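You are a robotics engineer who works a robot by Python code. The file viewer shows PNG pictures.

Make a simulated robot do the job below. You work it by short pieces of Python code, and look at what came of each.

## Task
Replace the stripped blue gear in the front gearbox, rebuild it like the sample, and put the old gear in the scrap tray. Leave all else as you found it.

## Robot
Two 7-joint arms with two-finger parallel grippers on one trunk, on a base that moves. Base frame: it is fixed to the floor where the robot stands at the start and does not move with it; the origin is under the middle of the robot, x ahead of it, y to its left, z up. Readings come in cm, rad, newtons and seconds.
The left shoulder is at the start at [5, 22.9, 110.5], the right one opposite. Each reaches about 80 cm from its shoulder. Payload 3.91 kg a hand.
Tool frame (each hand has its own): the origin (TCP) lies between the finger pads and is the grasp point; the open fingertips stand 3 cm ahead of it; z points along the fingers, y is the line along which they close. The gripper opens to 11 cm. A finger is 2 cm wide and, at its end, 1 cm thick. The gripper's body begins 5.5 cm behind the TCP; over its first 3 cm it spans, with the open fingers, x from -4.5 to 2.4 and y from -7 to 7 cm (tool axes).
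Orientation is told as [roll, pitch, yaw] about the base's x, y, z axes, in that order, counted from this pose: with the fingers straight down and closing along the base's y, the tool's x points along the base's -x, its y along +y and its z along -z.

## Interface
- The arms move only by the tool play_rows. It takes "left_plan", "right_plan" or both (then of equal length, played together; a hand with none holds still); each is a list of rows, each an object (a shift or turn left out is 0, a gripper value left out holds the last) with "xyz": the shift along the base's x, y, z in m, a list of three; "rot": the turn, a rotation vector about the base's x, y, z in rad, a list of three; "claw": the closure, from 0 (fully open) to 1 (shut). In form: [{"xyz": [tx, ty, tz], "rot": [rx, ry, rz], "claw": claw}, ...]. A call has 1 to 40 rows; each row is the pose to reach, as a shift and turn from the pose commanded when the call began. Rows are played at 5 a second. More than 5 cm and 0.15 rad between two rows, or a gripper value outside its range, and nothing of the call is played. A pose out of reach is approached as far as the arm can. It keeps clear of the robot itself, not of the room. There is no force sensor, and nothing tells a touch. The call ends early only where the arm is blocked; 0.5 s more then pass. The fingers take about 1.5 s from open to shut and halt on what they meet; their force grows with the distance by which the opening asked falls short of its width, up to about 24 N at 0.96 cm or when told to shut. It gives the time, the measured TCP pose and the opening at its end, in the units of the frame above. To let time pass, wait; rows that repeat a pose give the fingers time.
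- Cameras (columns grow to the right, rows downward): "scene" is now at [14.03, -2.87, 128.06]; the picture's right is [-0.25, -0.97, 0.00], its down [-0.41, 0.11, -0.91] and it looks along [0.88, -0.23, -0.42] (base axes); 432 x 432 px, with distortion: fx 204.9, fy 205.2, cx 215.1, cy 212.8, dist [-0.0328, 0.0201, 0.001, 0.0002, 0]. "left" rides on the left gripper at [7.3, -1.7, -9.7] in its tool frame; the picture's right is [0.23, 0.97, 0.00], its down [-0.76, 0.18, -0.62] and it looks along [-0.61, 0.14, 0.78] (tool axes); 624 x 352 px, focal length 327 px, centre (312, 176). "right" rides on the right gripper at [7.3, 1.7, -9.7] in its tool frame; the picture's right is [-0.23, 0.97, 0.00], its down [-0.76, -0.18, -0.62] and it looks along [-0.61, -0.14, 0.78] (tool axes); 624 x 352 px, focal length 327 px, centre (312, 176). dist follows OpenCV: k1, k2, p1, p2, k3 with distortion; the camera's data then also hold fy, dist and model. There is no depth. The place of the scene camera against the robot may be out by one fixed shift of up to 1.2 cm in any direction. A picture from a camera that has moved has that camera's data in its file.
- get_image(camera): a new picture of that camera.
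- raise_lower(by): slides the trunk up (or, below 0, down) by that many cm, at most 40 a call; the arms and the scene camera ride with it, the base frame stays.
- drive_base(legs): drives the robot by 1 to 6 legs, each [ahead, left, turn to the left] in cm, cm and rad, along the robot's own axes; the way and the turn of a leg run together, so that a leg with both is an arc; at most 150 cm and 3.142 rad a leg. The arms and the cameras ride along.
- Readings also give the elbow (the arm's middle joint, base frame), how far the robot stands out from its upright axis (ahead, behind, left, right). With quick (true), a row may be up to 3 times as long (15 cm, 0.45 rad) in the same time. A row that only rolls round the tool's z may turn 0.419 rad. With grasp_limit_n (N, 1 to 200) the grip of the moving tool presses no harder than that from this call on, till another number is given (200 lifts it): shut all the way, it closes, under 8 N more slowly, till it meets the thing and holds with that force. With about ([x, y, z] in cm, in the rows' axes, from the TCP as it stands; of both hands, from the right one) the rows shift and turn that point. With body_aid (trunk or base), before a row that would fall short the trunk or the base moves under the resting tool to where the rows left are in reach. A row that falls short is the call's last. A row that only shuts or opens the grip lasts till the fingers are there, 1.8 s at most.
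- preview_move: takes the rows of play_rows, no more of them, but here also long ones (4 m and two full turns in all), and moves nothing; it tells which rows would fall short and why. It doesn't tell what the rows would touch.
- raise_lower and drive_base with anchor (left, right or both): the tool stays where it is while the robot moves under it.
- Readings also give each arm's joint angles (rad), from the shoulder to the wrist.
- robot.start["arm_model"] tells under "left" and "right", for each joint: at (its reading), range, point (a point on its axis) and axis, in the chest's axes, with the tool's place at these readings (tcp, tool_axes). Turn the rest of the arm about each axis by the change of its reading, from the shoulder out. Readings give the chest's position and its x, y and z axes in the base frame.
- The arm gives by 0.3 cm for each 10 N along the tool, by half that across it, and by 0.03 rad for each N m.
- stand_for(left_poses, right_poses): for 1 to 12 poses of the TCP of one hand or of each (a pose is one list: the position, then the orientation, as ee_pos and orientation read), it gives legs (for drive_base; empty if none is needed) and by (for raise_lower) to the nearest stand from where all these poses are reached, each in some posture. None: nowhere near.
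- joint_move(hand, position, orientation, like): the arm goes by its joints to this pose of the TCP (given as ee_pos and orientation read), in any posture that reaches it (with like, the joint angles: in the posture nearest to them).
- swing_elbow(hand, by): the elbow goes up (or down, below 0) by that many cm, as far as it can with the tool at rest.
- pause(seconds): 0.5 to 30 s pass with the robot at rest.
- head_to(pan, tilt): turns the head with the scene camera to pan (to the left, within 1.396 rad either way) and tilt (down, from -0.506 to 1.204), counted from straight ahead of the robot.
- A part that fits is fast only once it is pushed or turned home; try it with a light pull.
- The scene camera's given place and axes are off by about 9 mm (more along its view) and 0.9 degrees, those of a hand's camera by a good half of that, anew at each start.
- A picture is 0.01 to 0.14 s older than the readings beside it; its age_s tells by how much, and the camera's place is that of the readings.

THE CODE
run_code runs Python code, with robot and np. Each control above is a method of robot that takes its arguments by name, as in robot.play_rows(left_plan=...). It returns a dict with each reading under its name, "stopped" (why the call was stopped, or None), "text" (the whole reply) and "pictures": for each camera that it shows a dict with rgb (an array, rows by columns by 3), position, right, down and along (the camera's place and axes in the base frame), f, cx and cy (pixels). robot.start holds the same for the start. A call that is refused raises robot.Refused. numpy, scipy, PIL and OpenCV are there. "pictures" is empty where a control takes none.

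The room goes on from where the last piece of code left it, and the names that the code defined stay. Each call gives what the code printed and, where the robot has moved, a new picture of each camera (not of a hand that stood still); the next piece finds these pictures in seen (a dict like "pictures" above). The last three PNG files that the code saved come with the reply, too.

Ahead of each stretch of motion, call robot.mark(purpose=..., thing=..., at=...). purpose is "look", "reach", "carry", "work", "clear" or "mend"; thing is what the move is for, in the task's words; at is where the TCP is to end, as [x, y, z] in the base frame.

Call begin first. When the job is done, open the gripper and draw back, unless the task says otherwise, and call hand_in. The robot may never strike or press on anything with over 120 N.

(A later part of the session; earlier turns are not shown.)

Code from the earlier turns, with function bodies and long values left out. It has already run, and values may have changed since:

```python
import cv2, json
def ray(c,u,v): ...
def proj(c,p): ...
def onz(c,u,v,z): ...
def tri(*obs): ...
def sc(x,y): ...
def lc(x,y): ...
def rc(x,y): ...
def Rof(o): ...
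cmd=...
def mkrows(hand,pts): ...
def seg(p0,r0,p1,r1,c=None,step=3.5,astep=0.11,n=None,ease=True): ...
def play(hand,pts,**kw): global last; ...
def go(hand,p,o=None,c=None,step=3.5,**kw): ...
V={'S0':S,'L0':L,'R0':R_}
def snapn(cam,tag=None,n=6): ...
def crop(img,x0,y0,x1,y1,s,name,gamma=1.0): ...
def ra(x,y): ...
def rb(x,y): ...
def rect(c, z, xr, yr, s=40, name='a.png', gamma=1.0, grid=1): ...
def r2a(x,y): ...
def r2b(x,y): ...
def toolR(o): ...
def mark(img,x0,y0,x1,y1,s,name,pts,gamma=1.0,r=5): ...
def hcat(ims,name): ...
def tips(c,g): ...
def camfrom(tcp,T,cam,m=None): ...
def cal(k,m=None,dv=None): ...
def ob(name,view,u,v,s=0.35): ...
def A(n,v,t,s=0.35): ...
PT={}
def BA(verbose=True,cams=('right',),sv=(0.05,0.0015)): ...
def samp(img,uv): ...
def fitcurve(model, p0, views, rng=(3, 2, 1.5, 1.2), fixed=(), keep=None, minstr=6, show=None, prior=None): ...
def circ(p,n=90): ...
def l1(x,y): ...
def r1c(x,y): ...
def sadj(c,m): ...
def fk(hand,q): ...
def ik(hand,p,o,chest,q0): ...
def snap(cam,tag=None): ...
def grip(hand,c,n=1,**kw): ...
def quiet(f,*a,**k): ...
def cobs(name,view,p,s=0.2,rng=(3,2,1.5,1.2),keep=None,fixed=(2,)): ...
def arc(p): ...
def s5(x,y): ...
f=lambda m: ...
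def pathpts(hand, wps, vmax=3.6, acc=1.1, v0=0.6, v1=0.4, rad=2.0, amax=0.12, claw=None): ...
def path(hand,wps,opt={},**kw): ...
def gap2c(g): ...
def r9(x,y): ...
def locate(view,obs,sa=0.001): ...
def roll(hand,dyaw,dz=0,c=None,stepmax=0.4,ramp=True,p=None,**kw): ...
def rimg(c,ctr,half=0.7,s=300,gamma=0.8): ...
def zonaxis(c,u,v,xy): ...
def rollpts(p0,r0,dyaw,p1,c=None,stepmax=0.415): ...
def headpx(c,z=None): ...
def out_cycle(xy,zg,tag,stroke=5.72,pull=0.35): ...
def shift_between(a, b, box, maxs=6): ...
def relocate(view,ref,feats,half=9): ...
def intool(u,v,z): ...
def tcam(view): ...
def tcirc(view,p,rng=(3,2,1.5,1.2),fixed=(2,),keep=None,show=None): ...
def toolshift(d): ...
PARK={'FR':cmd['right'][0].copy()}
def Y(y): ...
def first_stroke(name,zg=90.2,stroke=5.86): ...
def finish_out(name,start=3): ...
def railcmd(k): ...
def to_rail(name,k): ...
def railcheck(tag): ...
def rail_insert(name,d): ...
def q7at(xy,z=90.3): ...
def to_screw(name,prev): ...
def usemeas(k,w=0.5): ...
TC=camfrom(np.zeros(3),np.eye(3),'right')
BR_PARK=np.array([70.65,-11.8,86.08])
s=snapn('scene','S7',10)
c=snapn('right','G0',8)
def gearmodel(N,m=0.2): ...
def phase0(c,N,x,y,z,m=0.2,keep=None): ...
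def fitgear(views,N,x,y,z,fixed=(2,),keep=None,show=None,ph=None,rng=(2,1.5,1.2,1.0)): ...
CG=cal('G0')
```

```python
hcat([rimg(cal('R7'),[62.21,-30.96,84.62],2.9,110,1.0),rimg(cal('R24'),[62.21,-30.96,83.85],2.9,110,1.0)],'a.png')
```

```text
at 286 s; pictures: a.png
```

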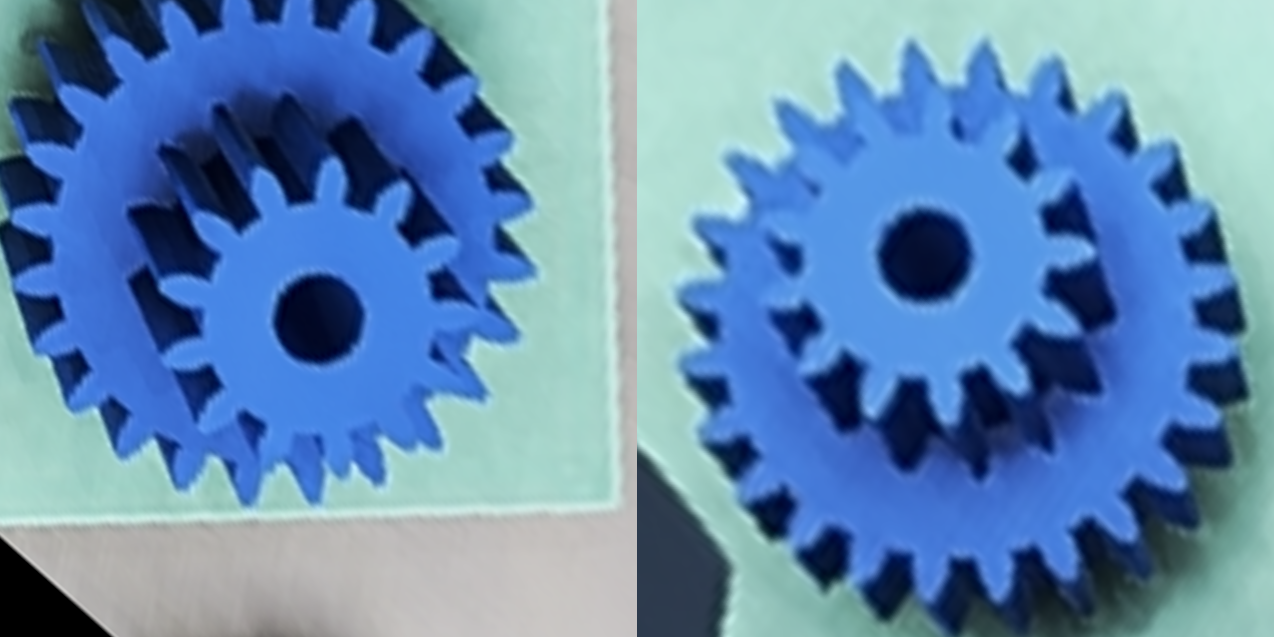

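```python
HOME={'green':np.array([51.32,-27.18,89.75])}
robot.mark(purpose='reach',thing='green gear',at=HOME['green'].tolist())
r=path('right',[HOME['green']],vmax=1.5,claw=gap2c(2.4))
c=snapn('right','G1',6)
robot.mark(purpose='carry',thing='green gear to a peg of the mat',at=[62,-23.8,86.7])
r=grip('right',1.0); c=snapn('right','G2',6)
p,rr=cmd['right']
r=play('right',seg(p,rr,p+[0,0,1.0],rr,n=3,ease=False)+seg(p+[0,0,1.0],rr,p+[0,0,5],rr,n=5,ease=False))
c=snapn('right','G3',6)
hcat([mark(V[k]['rgb'],230,0,400,200,3,None,[]) for k in('G2','G3')],'a.png')
s=snapn('scene',None,8); crop(s['rgb'],225,240,305,320,12,'b.png')
```

```text
right t 287.1 pos [51.36, -27.21, 89.8] ori [0.005, -0.002, -1.536] gap 2.4 stopped None | cmd [ 51.32 -27.18  89.75]
right t 287.9 pos [51.35, -27.21, 89.8] ori [0.005, -0.002, -1.536] gap 1.16 stopped None | cmd [ 51.32 -27.18  89.75]
right t 290.0 pos [51.36, -27.13, 94.84] ori [0.005, -0.002, -1.536] gap 1.16 stopped None | cmd [ 51.32 -27.18  94.75]
at 290 s; pictures: scene, right, a.png, b.png
```

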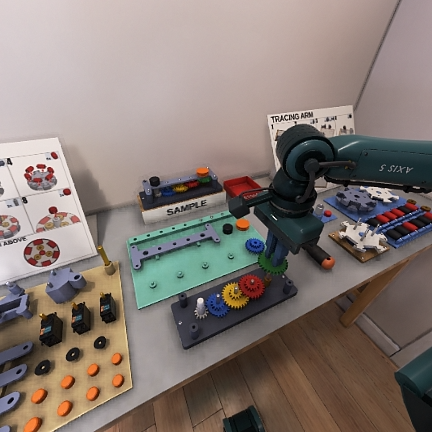

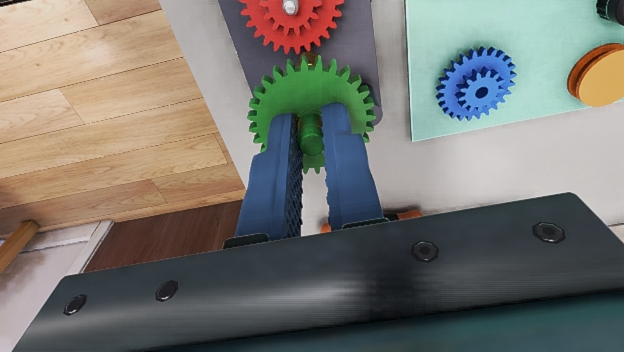

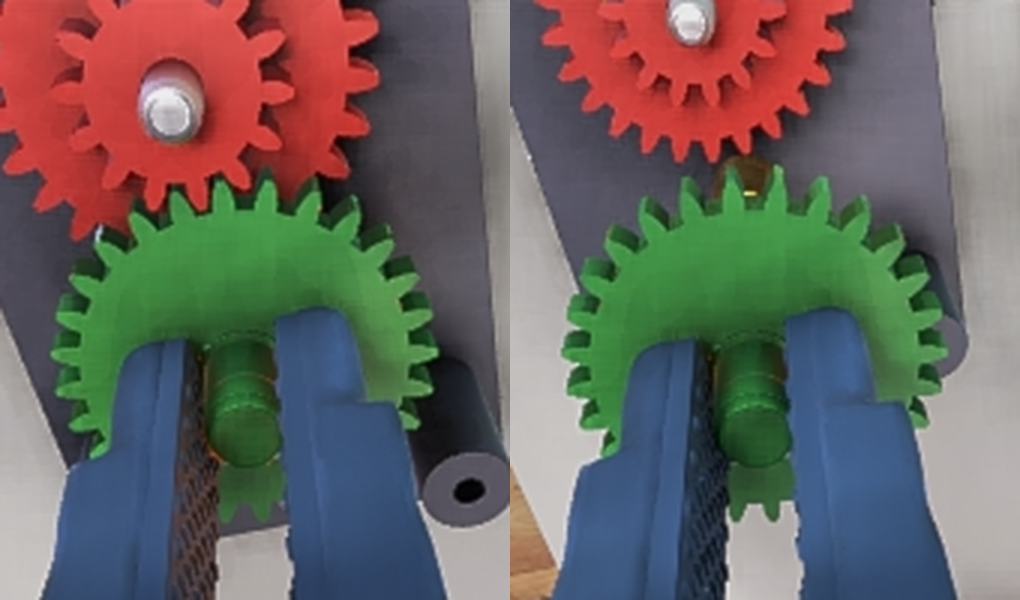

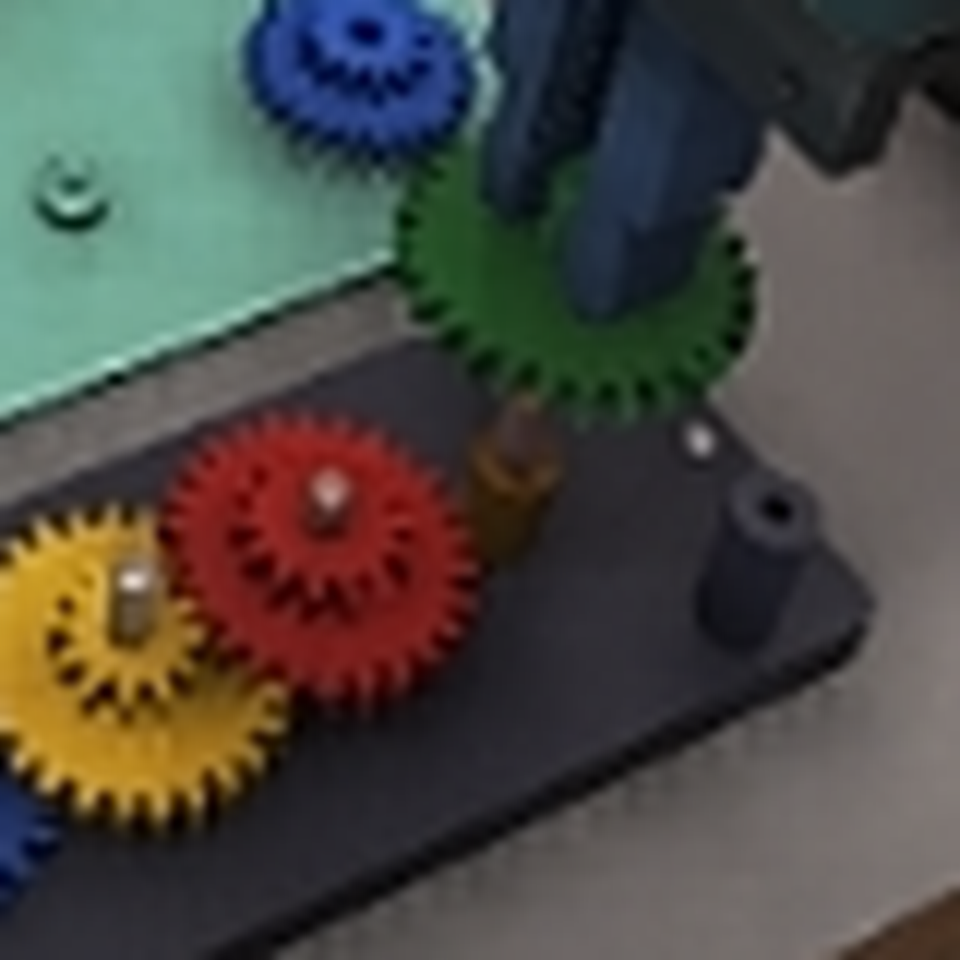

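```python
def fingermask(gap):
    # keeps points not hidden by the fingers or the gripper's body (uv test in the hand camera)
    polys=[]
    for s in(-1,1):
        pts=[[x,s*(gap/2+y),z] for x in(-1.15,1.15) for y,z in((-0.03,3.05),(1.1,3.05),(1.15,0.7),(1.9,0.6),(-0.03,-4),(2.2,-4))]
        polys.append(cv2.convexHull(proj(TC,pts).astype(np.float32)))
    def keep(i,X,uv):
        ok=uv[:,1]<(276-(uv[:,0]-65)*0.166-3)
        for P_ in polys: ok&=np.array([cv2.pointPolygonTest(P_,(float(u),float(v)),True)<-1.5 for u,v in uv])
        return ok
    return keep
INH={}
INH['green']=fitgear([tcam('G3')],28,0,0,3.37,fixed=(),keep=fingermask(1.16),show='a.png')
fitgear([tcam('G2')],28,0,0,3.37,fixed=(),keep=fingermask(1.16))
pg=PT['peg2']
r=path('right',[[pg[0],pg[1],92],[pg[0],pg[1],88.2]],rad=[2.5])
c=snapn('right','G4',8); usemeas('G4')
```

```text
fit [-4.000e-03  2.000e-03  3.376e+00 -1.070e-01  3.100e-02] n 155 med 0.11
fit [-0.005  0.     3.375 -0.107  0.027] n 157 med 0.1
right t 292.0 pos [62.11, -23.81, 88.19] ori [0.005, -0.002, -1.536] gap 1.16 stopped None | cmd [ 62.   -23.79  88.2 ]
at 292 s; pictures: scene, right, a.png
```

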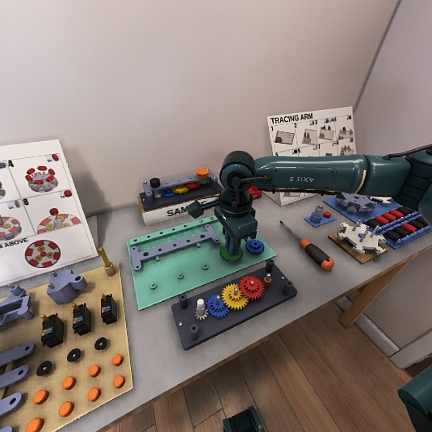

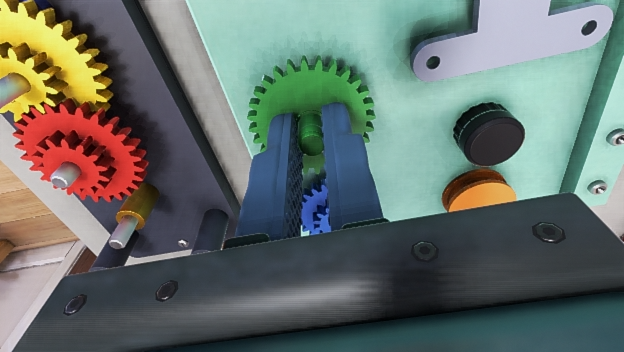

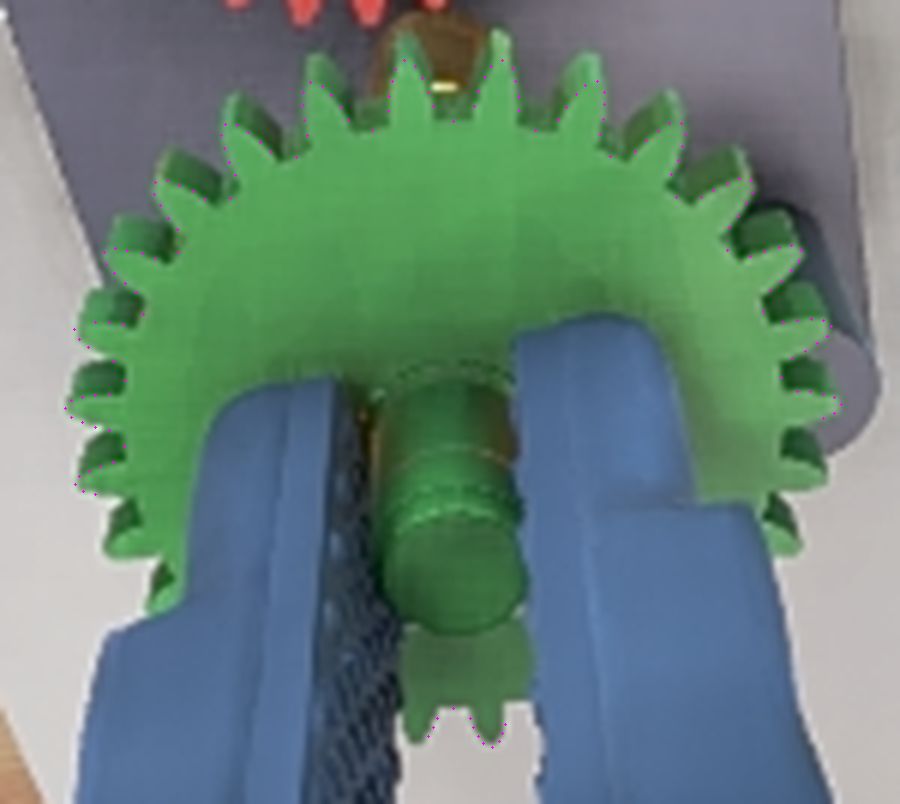

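```python
c=cal('G4')
a=fitgear([c],14,51.2,-22.99,86.4,fixed=(),ph=-0.194,rng=(4,2,1.5,1.2),show='a.png')
hcat([mark(V['G4']['rgb'],45,160,150,255,6,None,proj(c,[PT['red'],[51.32,-27.18,87.35]])),mark(V['G4']['rgb'],580,120,624,205,6,None,proj(c,[[77.29,-24.7,84.08],[77.41,-28.3,84.08]]))],'b.png')
for N in (24,25,26):
    print(N); fitgear([cal('G3')],N,51.2,-22.99,85.62,keep=lambda i,X,uv:uv[:,1]>8)
for N in (26,27,28):
    print(N); fitgear([c],N,51.08,-19.21,84.85,keep=lambda i,X,uv:(uv[:,0]>50)&(uv[:,1]<100))
```

```text
fit [ 5.1188e+01 -2.3020e+01  8.6343e+01 -1.9600e-01  2.3000e-02] n 132 med 0.19
24
fit [ 5.1119e+01 -2.3140e+01  8.5620e+01  1.6600e-01  1.7000e-02] n 106 med 0.18
25
fit [ 5.1099e+01 -2.3031e+01  8.5620e+01  1.0300e-01  1.8000e-02] n 118 med 0.19
26
fit [ 5.1131e+01 -2.2917e+01  8.5620e+01  2.9000e-02  2.0000e-02] n 119 med 0.1
26
fit [ 5.1274e+01 -1.9201e+01  8.4850e+01  9.2000e-02  2.6000e-02] n 54 med 0.09
27
fit [ 5.1170e+01 -1.9198e+01  8.4850e+01  8.7000e-02  2.7000e-02] n 54 med 0.1
28
fit [ 5.1065e+01 -1.9198e+01  8.4850e+01  8.4000e-02  2.8000e-02] n 54 med 0.1
at 292 s; pictures: a.png, b.png
```

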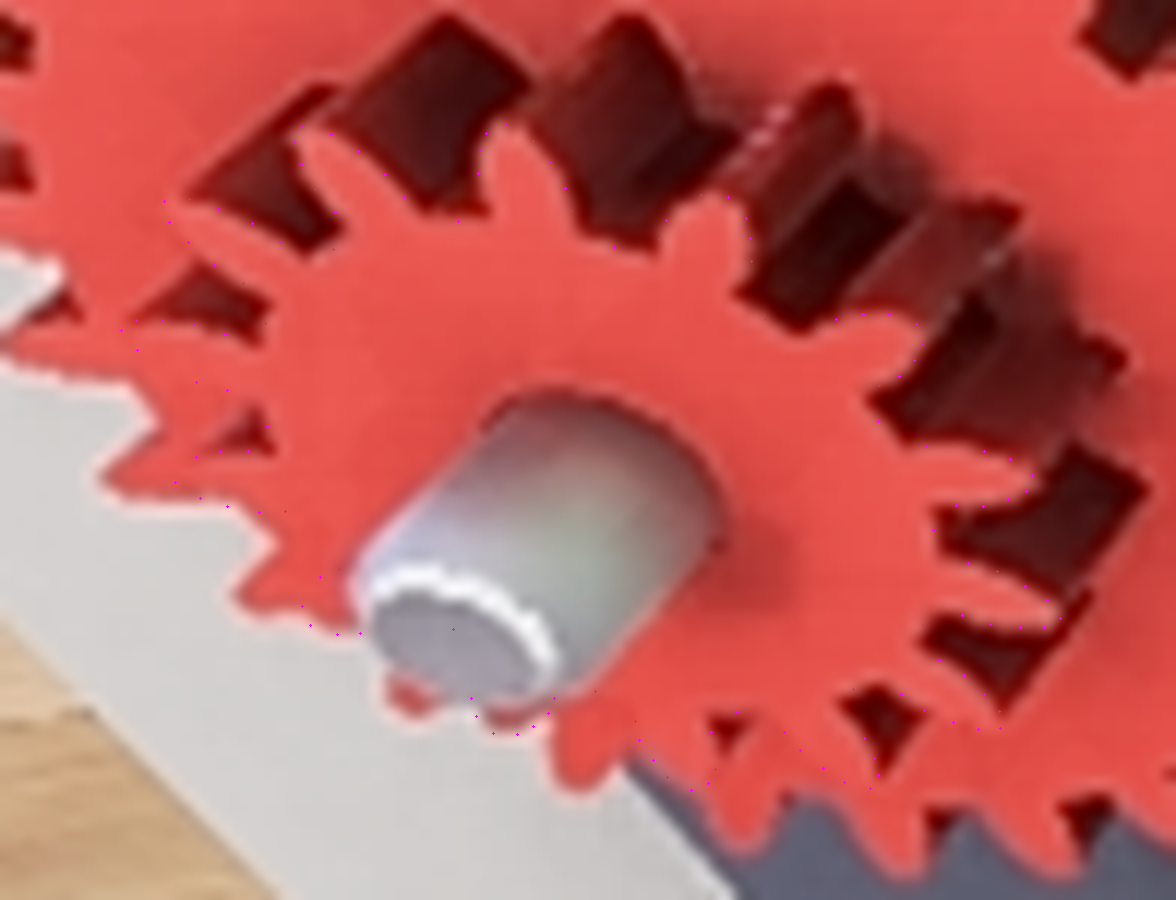

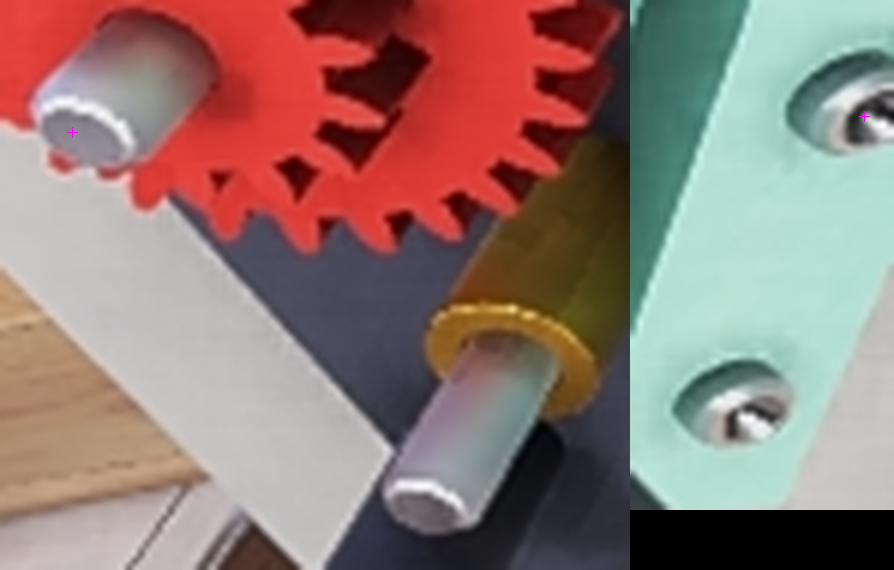

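```python
def lower(p,zmid=None,n=4):
    p0,rr=cmd['right']; p=np.array(p,float); p1=np.array([p[0],p[1],p0[2]-0.2 if zmid is None else zmid])
    return play('right',[(p1,rr,None)]+seg(p1,rr,p,rr,n=n,ease=False))
r=lower([61.95,-23.81,87.08])
c=snapn('right','G5',6)
a=fitgear([tcam('G5')],28,0,0,3.37,fixed=(),keep=fingermask(1.16))
usemeas('G5');a=fitgear([cal('G5')],14,51.2,-22.99,86.4,fixed=(),ph=-0.194,rng=(4,2,1.5,1.2)); print(V['G5']['tcp'])
```

```text
right t 293.4 pos [62.12, -23.88, 87.22] ori [0.005, -0.002, -1.536] gap 1.16 stopped None | cmd [ 61.95 -23.81  87.08]
fit [-4.00e-03  1.00e-03  3.38e+00 -1.07e-01  3.00e-02] n 156 med 0.1
fit [ 5.1238e+01 -2.3029e+01  8.6338e+01 -1.9500e-01  2.5000e-02] n 128 med 0.19
[ 62.035 -23.845  87.15 ]
at 293 s; pictures: scene, right
```

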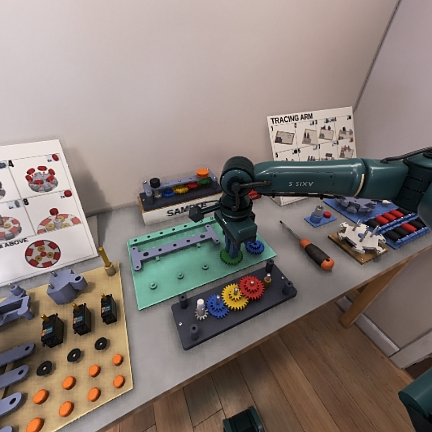

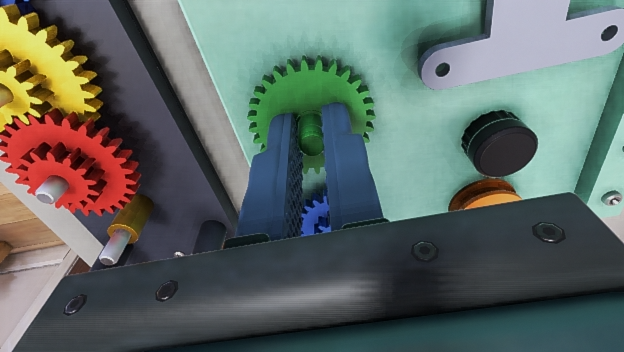

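```python
PARK['green']=cmd['right'][0].copy(); p=PARK['green']
robot.mark(purpose='clear',thing='green gear',at=(p+[0,0,4]).round(2).tolist())
r=grip('right',gap2c(2.4)); snapn('right','G6',6)
fitgear([tcam('G6')],28,0,0,3.4,fixed=(),keep=fingermask(2.4))
robot.mark(purpose='reach',thing='red gear',at=[51.2,-22.99,87.9])
r=path('right',[p+[0,0,5.2],[51.2,-22.99,93.0],[51.2,-22.99,90.8]],rad=[2.0,1.5],claw=lambda f:gap2c(2.4 if f<0.12 else 6.8))
c=snapn('right','D0',8); usemeas('D0'); C=cal('D0')
crop(c['rgb'],190,0,430,220,4,'a.png')
a=fitgear([C],26,51.2,-22.99,85.62,fixed=(),keep=fingermask(6.8),show='b.png')
a=fitgear([C],14,51.2,-22.99,86.4,fixed=(),ph=-0.194)
for N in (27,28): fitgear([C],N,51.08,-19.21,84.85,keep=lambda i,X,uv:X[:,1]>-20.8,show='c.png' if N==27 else None)
```

```text
right t 294.0 pos [61.9, -23.88, 87.16] ori [0.005, -0.002, -1.536] gap 2.4 stopped None | cmd [ 61.95 -23.81  87.08]
fit [-0.004  0.007  3.261  0.117  0.03 ] n 148 med 0.1
right t 296.0 pos [51.09, -23.1, 90.84] ori [0.005, -0.002, -1.534] gap 6.8 stopped None | cmd [ 51.2  -22.99  90.8 ]
fit [ 5.1174e+01 -2.3013e+01  8.5681e+01  3.1000e-02  2.4000e-02] n 253 med 0.11
fit [ 5.1170e+01 -2.3036e+01  8.6425e+01 -1.9500e-01  2.5000e-02] n 137 med 0.11
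fit [ 5.1055e+01 -1.9231e+01  8.4850e+01  8.8000e-02  2.1000e-02] n 81 med 0.19
fit [ 5.1155e+01 -1.9222e+01  8.4850e+01 -2.5000e-02  2.3000e-02] n 60 med 0.2
at 296 s; pictures: scene, right, a.png, b.png, c.png
```

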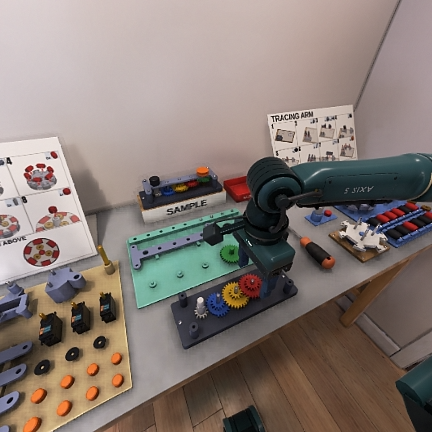

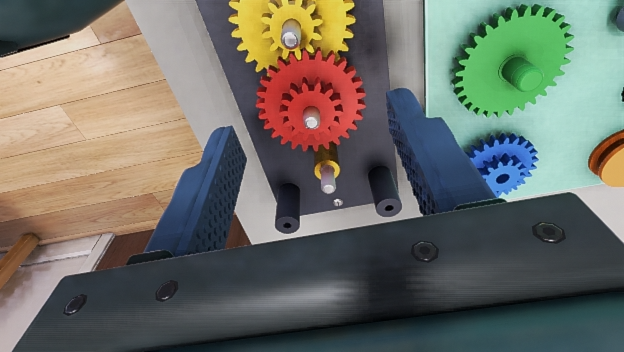

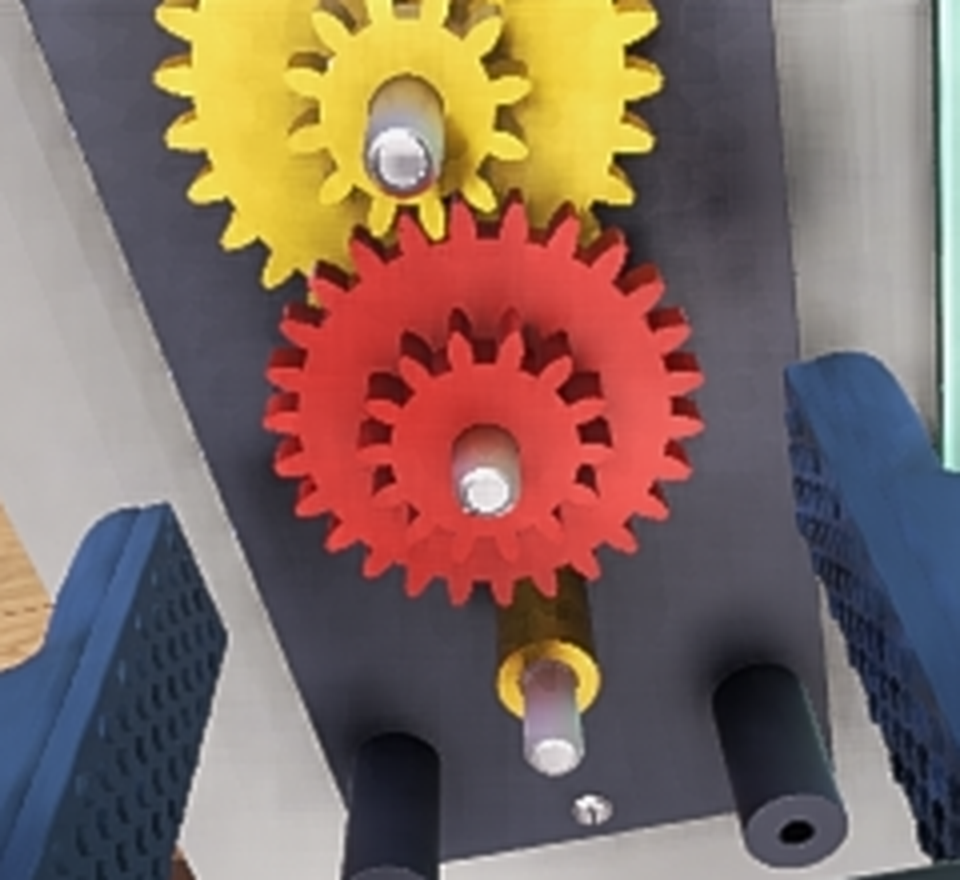

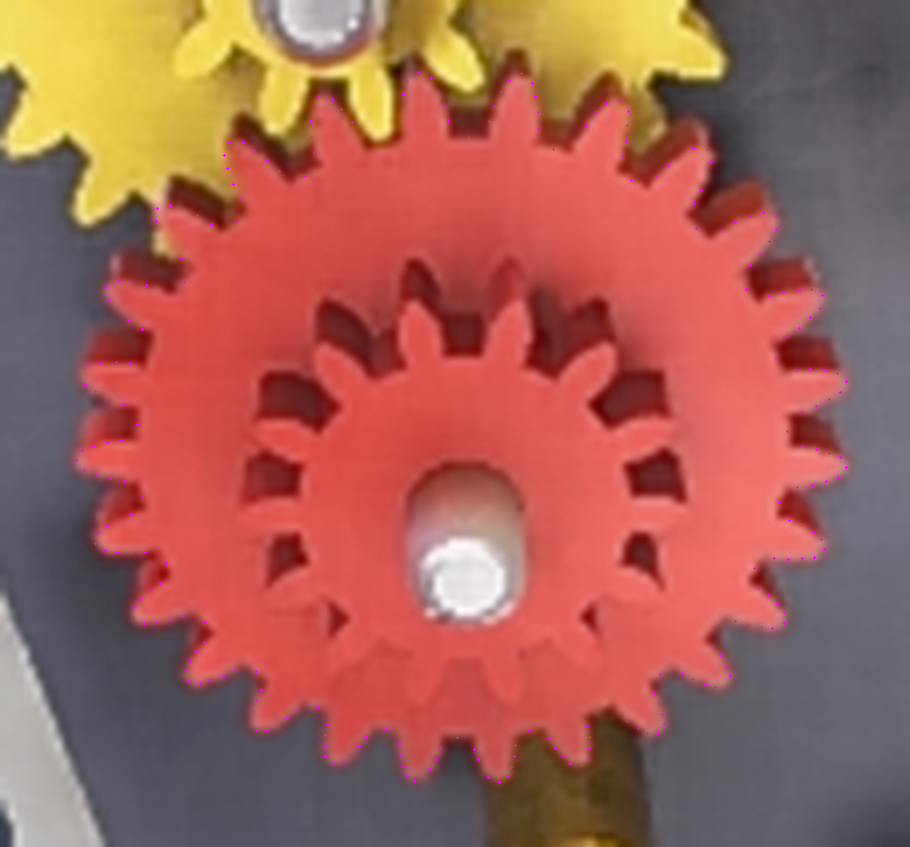

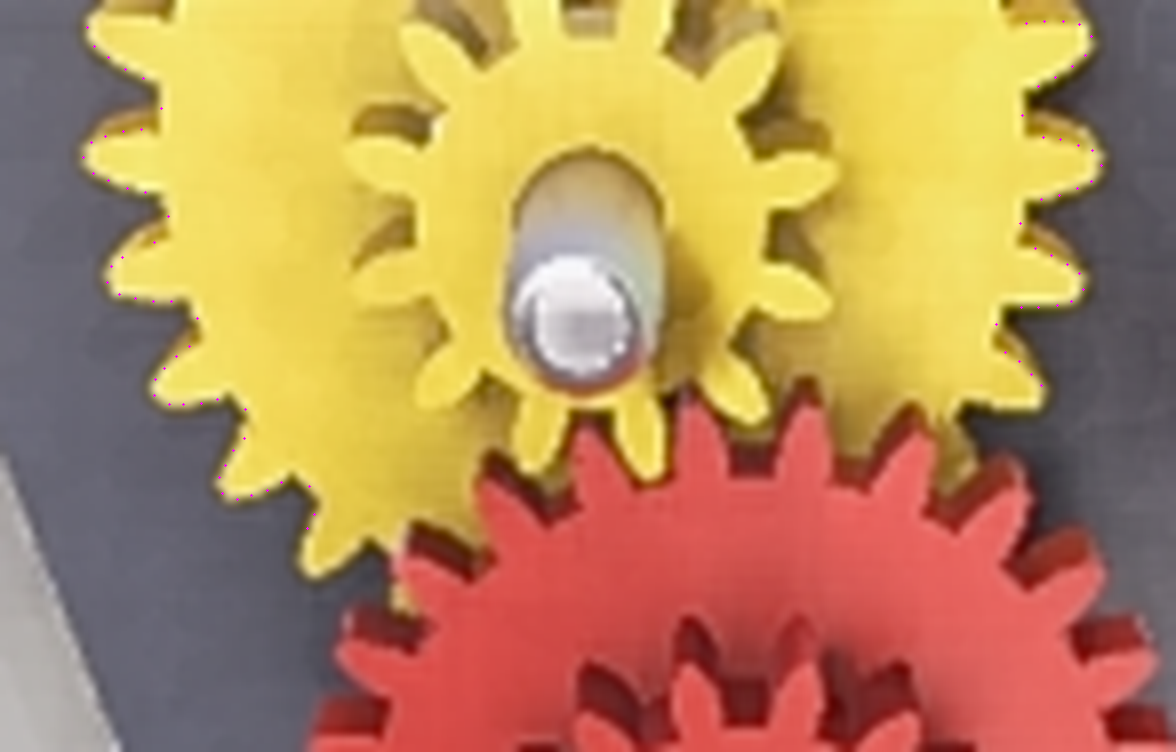

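```python
HOME['red']=np.array([51.21,-22.98,87.9])
r=path('right',[HOME['red']],vmax=1.3,claw=gap2c(6.6))
c=snapn('right','D1',4)
robot.mark(purpose='carry',thing='red gear to a peg of the mat',at=[61.8,-16.6,86])
r=grip('right',1.0,grasp_limit_n=15); c=snapn('right','D2',6); g=r['right_finger_gap']
p,rr=cmd['right']
r=play('right',seg(p,rr,p+[0,0,1.0],rr,n=3,ease=False)+seg(p+[0,0,1.0],rr,p+[0,0,4.6],rr,n=4,ease=False))
c=snapn('right','D3',6)
for k in('D1','D2','D3'):
    a=fitgear([tcam(k)],26,0,0,2.25,fixed=(),keep=fingermask(g if k!='D1' else 6.6))
INH['red']=a
hcat([mark(V[k]['rgb'],220,0,410,210,3,None,[]) for k in('D2','D3')],'a.png')
```

```text
right t 297.0 pos [51.3, -23.03, 88.08] ori [0.005, -0.002, -1.534] gap 6.62 stopped None | cmd [ 51.21 -22.98  87.9 ]
right t 298.0 pos [51.33, -23.05, 88.06] ori [0.004, -0.003, -1.537] gap 5.49 stopped None | cmd [ 51.21 -22.98  87.9 ]
right t 299.9 pos [51.22, -23.08, 92.6] ori [0.002, -0.003, -1.537] gap 5.49 stopped None | cmd [ 51.21 -22.98  92.5 ]
fit [ 0.017  0.031  2.335 -0.116  0.027] n 256 med 0.1
fit [0.036 0.004 2.321 0.126 0.028] n 214 med 0.1
fit [0.042 0.004 2.312 0.126 0.027] n 217 med 0.1
at 300 s; pictures: scene, right, a.png
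```

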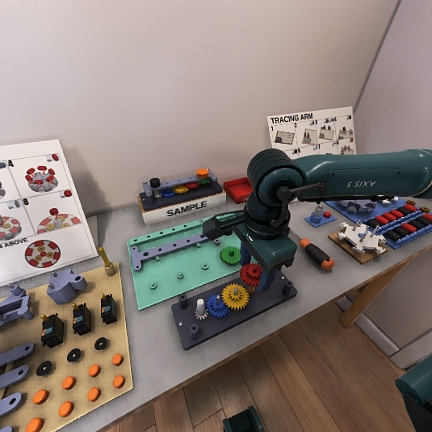

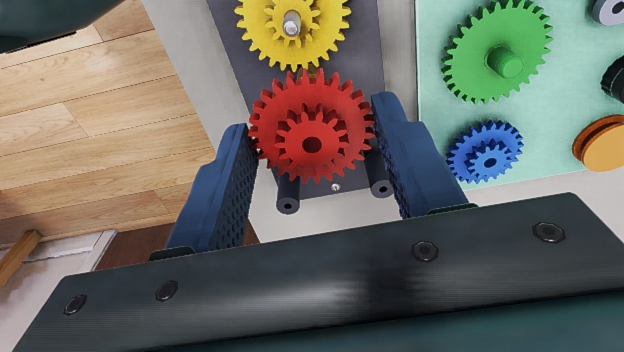

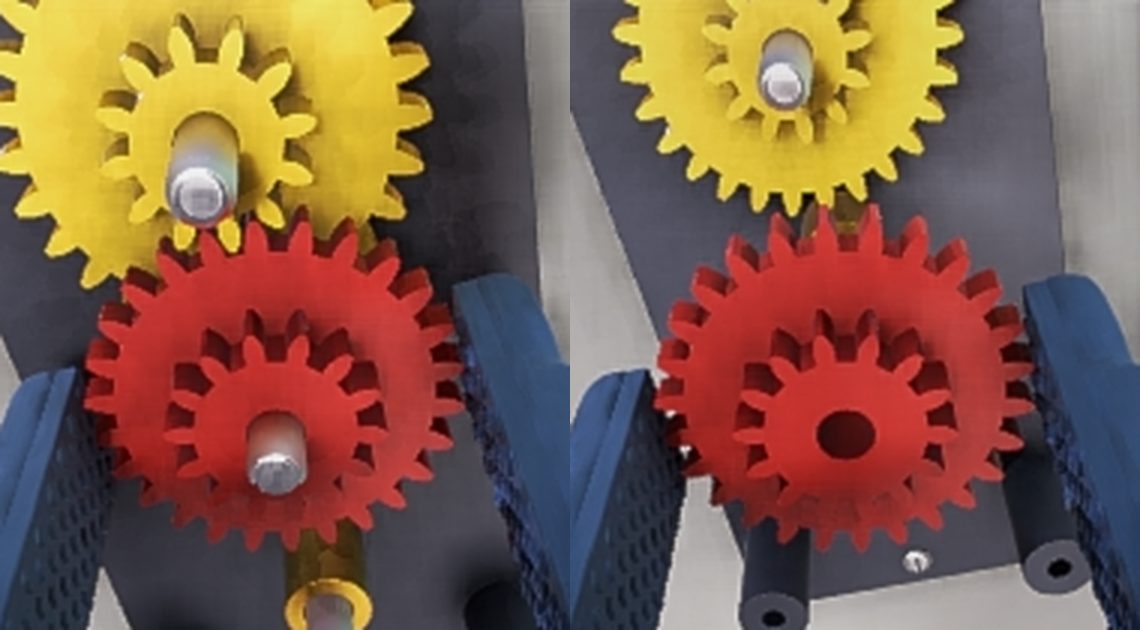

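```python
usemeas('B3');usemeas('NLa');usemeas('NL6c',1.0);usemeas('FL2c',1.0)
for v,k,p0 in [('B3','peg4',PT['peg4']),('B3','peg3',PT['peg3']),('NLa','peg4',PT['peg4']),('NLa','peg5',PT['peg5'])]:
    q=quiet(fitcurve,lambda p:circ(p,48),[p0[0],p0[1],83.07,0.8],[cal(v)],fixed=(2,3),rng=(4,2,1.5)); print(v,k,q.round(2))
pg=PT['peg3']
r=path('right',[[pg[0]-0.04,pg[1]-0.04,91.5],[pg[0]-0.04,pg[1]-0.04,87.3]],rad=[2.5])
c=snapn('right','D4',8); usemeas('D4'); C=cal('D4'); print(C['tcp'])
a=fitgear([C],27,51.08,-19.21,84.9,fixed=(),rng=(4,2,1.5,1.2),ph=0.088,show='a.png')
a=fitgear([cal('D3')],27,51.08,-19.21,84.9,fixed=(),ph=0.088,keep=lambda i,X,uv:uv[:,1]<68)
```

```text
B3 peg4 [ 61.63 -10.13  83.07   0.8 ]
B3 peg3 [ 61.83 -16.49  83.07   0.8 ]
NLa peg4 [ 61.64 -10.15  83.07   0.8 ]
NLa peg5 [61.47 -3.74 83.07  0.8 ]
right t 301.9 pos [61.78, -16.76, 87.4] ori [0.004, -0.003, -1.537] gap 5.49 stopped None | cmd [ 61.76 -16.63  87.3 ]
[ 61.77123331 -16.69637788  87.35      ]
fit [ 5.1093e+01 -1.9129e+01  8.4814e+01  8.6000e-02  2.3000e-02] n 262 med 0.11
fit [ 5.1076e+01 -1.9123e+01  8.4878e+01  8.6000e-02  2.2000e-02] n 133 med 0.11
at 302 s; pictures: scene, right, a.png
```

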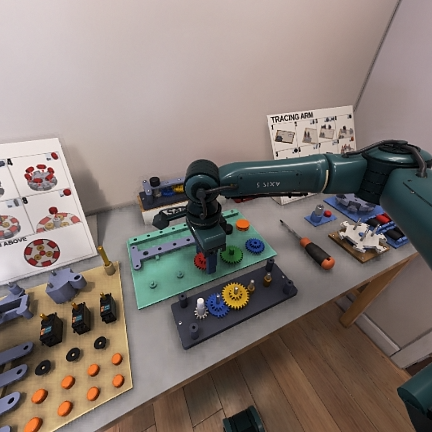

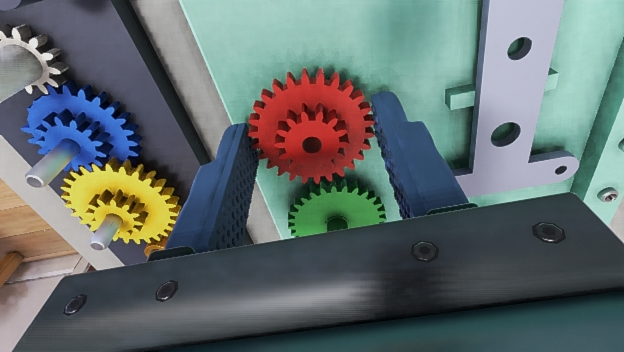

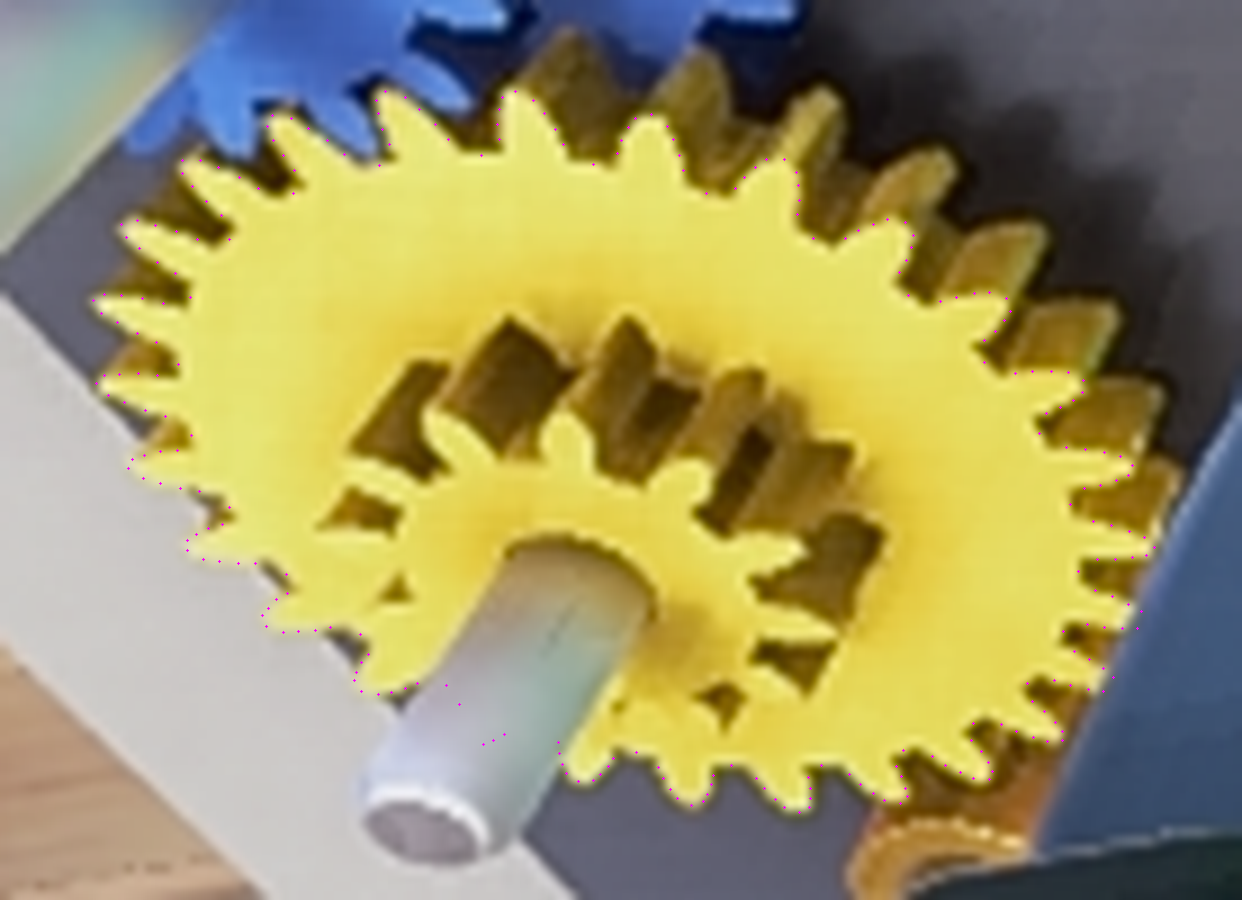

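```python
p=cmd['right'][0]
r=lower([p[0]+0.04,p[1]+0.15,86.15])
c=snapn('right','D5',6); usemeas('D5'); C=cal('D5')
fitgear([tcam('D5')],26,0,0,2.31,fixed=(),keep=fingermask(5.49))
a=fitgear([C],27,51.08,-19.21,84.88,fixed=(),rng=(4,2,1.5,1.2),ph=0.088); print(C['tcp']-(a[:3]-[51.08,-19.21,84.88]))
crop(V['D4']['rgb'],0,15,160,195,6,'a.png')
```

```text
right t 303.2 pos [61.85, -16.62, 86.26] ori [0.002, -0.003, -1.537] gap 5.49 stopped None | cmd [ 61.8  -16.48  86.15]
fit [ 2.600e-02  2.000e-03  2.355e+00 -1.160e-01  3.200e-02] n 221 med 0.21
fit [ 5.1170e+01 -1.9115e+01  8.4913e+01  8.6000e-02  2.3000e-02] n 252 med 0.19
[ 61.73660659 -16.64645478  86.17183275]
at 303 s; pictures: scene, right, a.png
```

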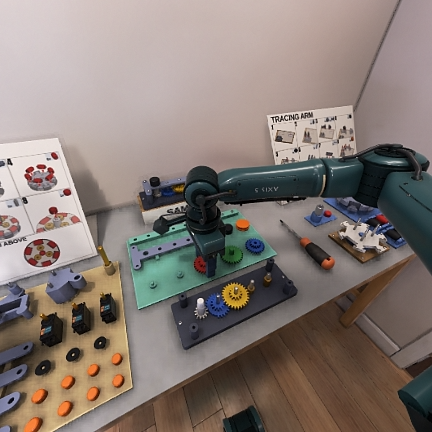

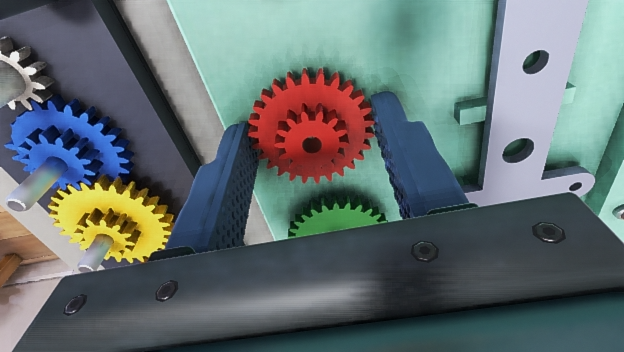

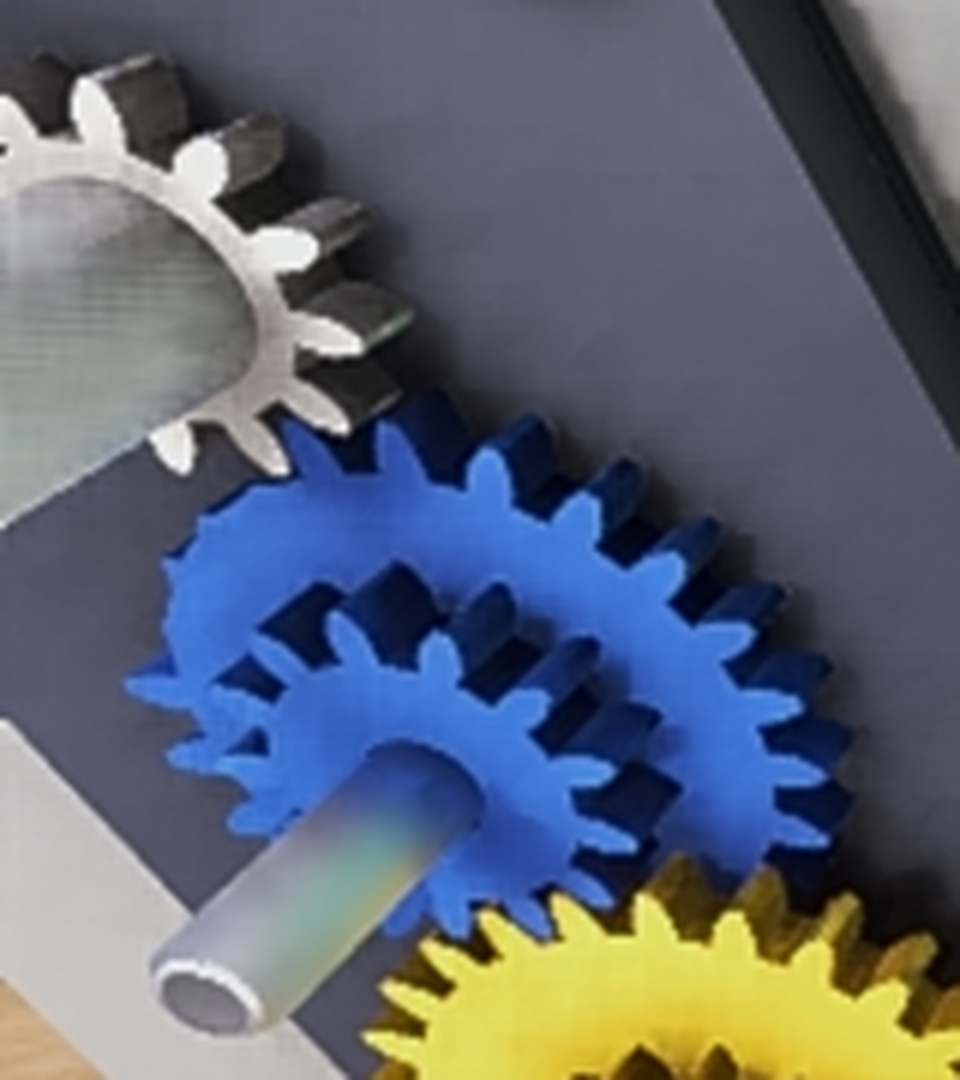

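```python
PARK['red']=cmd['right'][0].copy(); p=PARK['red']
robot.mark(purpose='clear',thing='red gear',at=(p+[0,0,4]).round(2).tolist())
r=grip('right',gap2c(6.8)); snapn('right','D6',6)
fitgear([tcam('D6')],26,0,0,2.31,fixed=(),keep=fingermask(6.8))
robot.mark(purpose='reach',thing='yellow gear',at=[51.08,-19.21,87.1])
r=path('right',[p+[0,0,5.8],[51.08,-19.15,92.6],[51.08,-19.15,90.5]],rad=[2.0,1.5],claw=gap2c(6.9))
c=snapn('right','Y0',8); usemeas('Y0'); C=cal('Y0')
crop(c['rgb'],190,0,430,220,4,'a.png')
Y0w=fitgear([C],27,51.08,-19.21,84.88,fixed=(),keep=fingermask(6.9),ph=0.086)
Y0p=fitgear([C],12,51.08,-19.21,85.64,fixed=(),show='b.png')
B0p=fitgear([C],13,50.96,-15.2,84.88,fixed=(2,),show='c.png',keep=lambda i,X,uv:X[:,1]>-16.2)
print(C['tcp'])
```

```text
right t 303.8 pos [61.85, -16.61, 86.26] ori [0.004, -0.003, -1.537] gap 6.76 stopped None | cmd [ 61.8  -16.48  86.15]
fit [ 0.025  0.003  2.397 -0.117  0.03 ] n 260 med 0.2
right t 305.8 pos [51.15, -19.4, 90.67] ori [0.004, -0.003, -1.539] gap 6.91 stopped None | cmd [ 51.08 -19.15  90.5 ]
fit [ 5.1087e+01 -1.9198e+01  8.4889e+01  8.4000e-02  2.2000e-02] n 270 med 0.1
fit [ 5.1079e+01 -1.9265e+01  8.5541e+01  2.6000e-02  2.1000e-02] n 118 med 0.18
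fit [ 5.0981e+01 -1.5214e+01  8.4880e+01 -9.4000e-02  3.2000e-02] n 59 med 0.1
[ 51.115 -19.275  90.585]
at 306 s; pictures: scene, right, a.png, b.png, c.png
```

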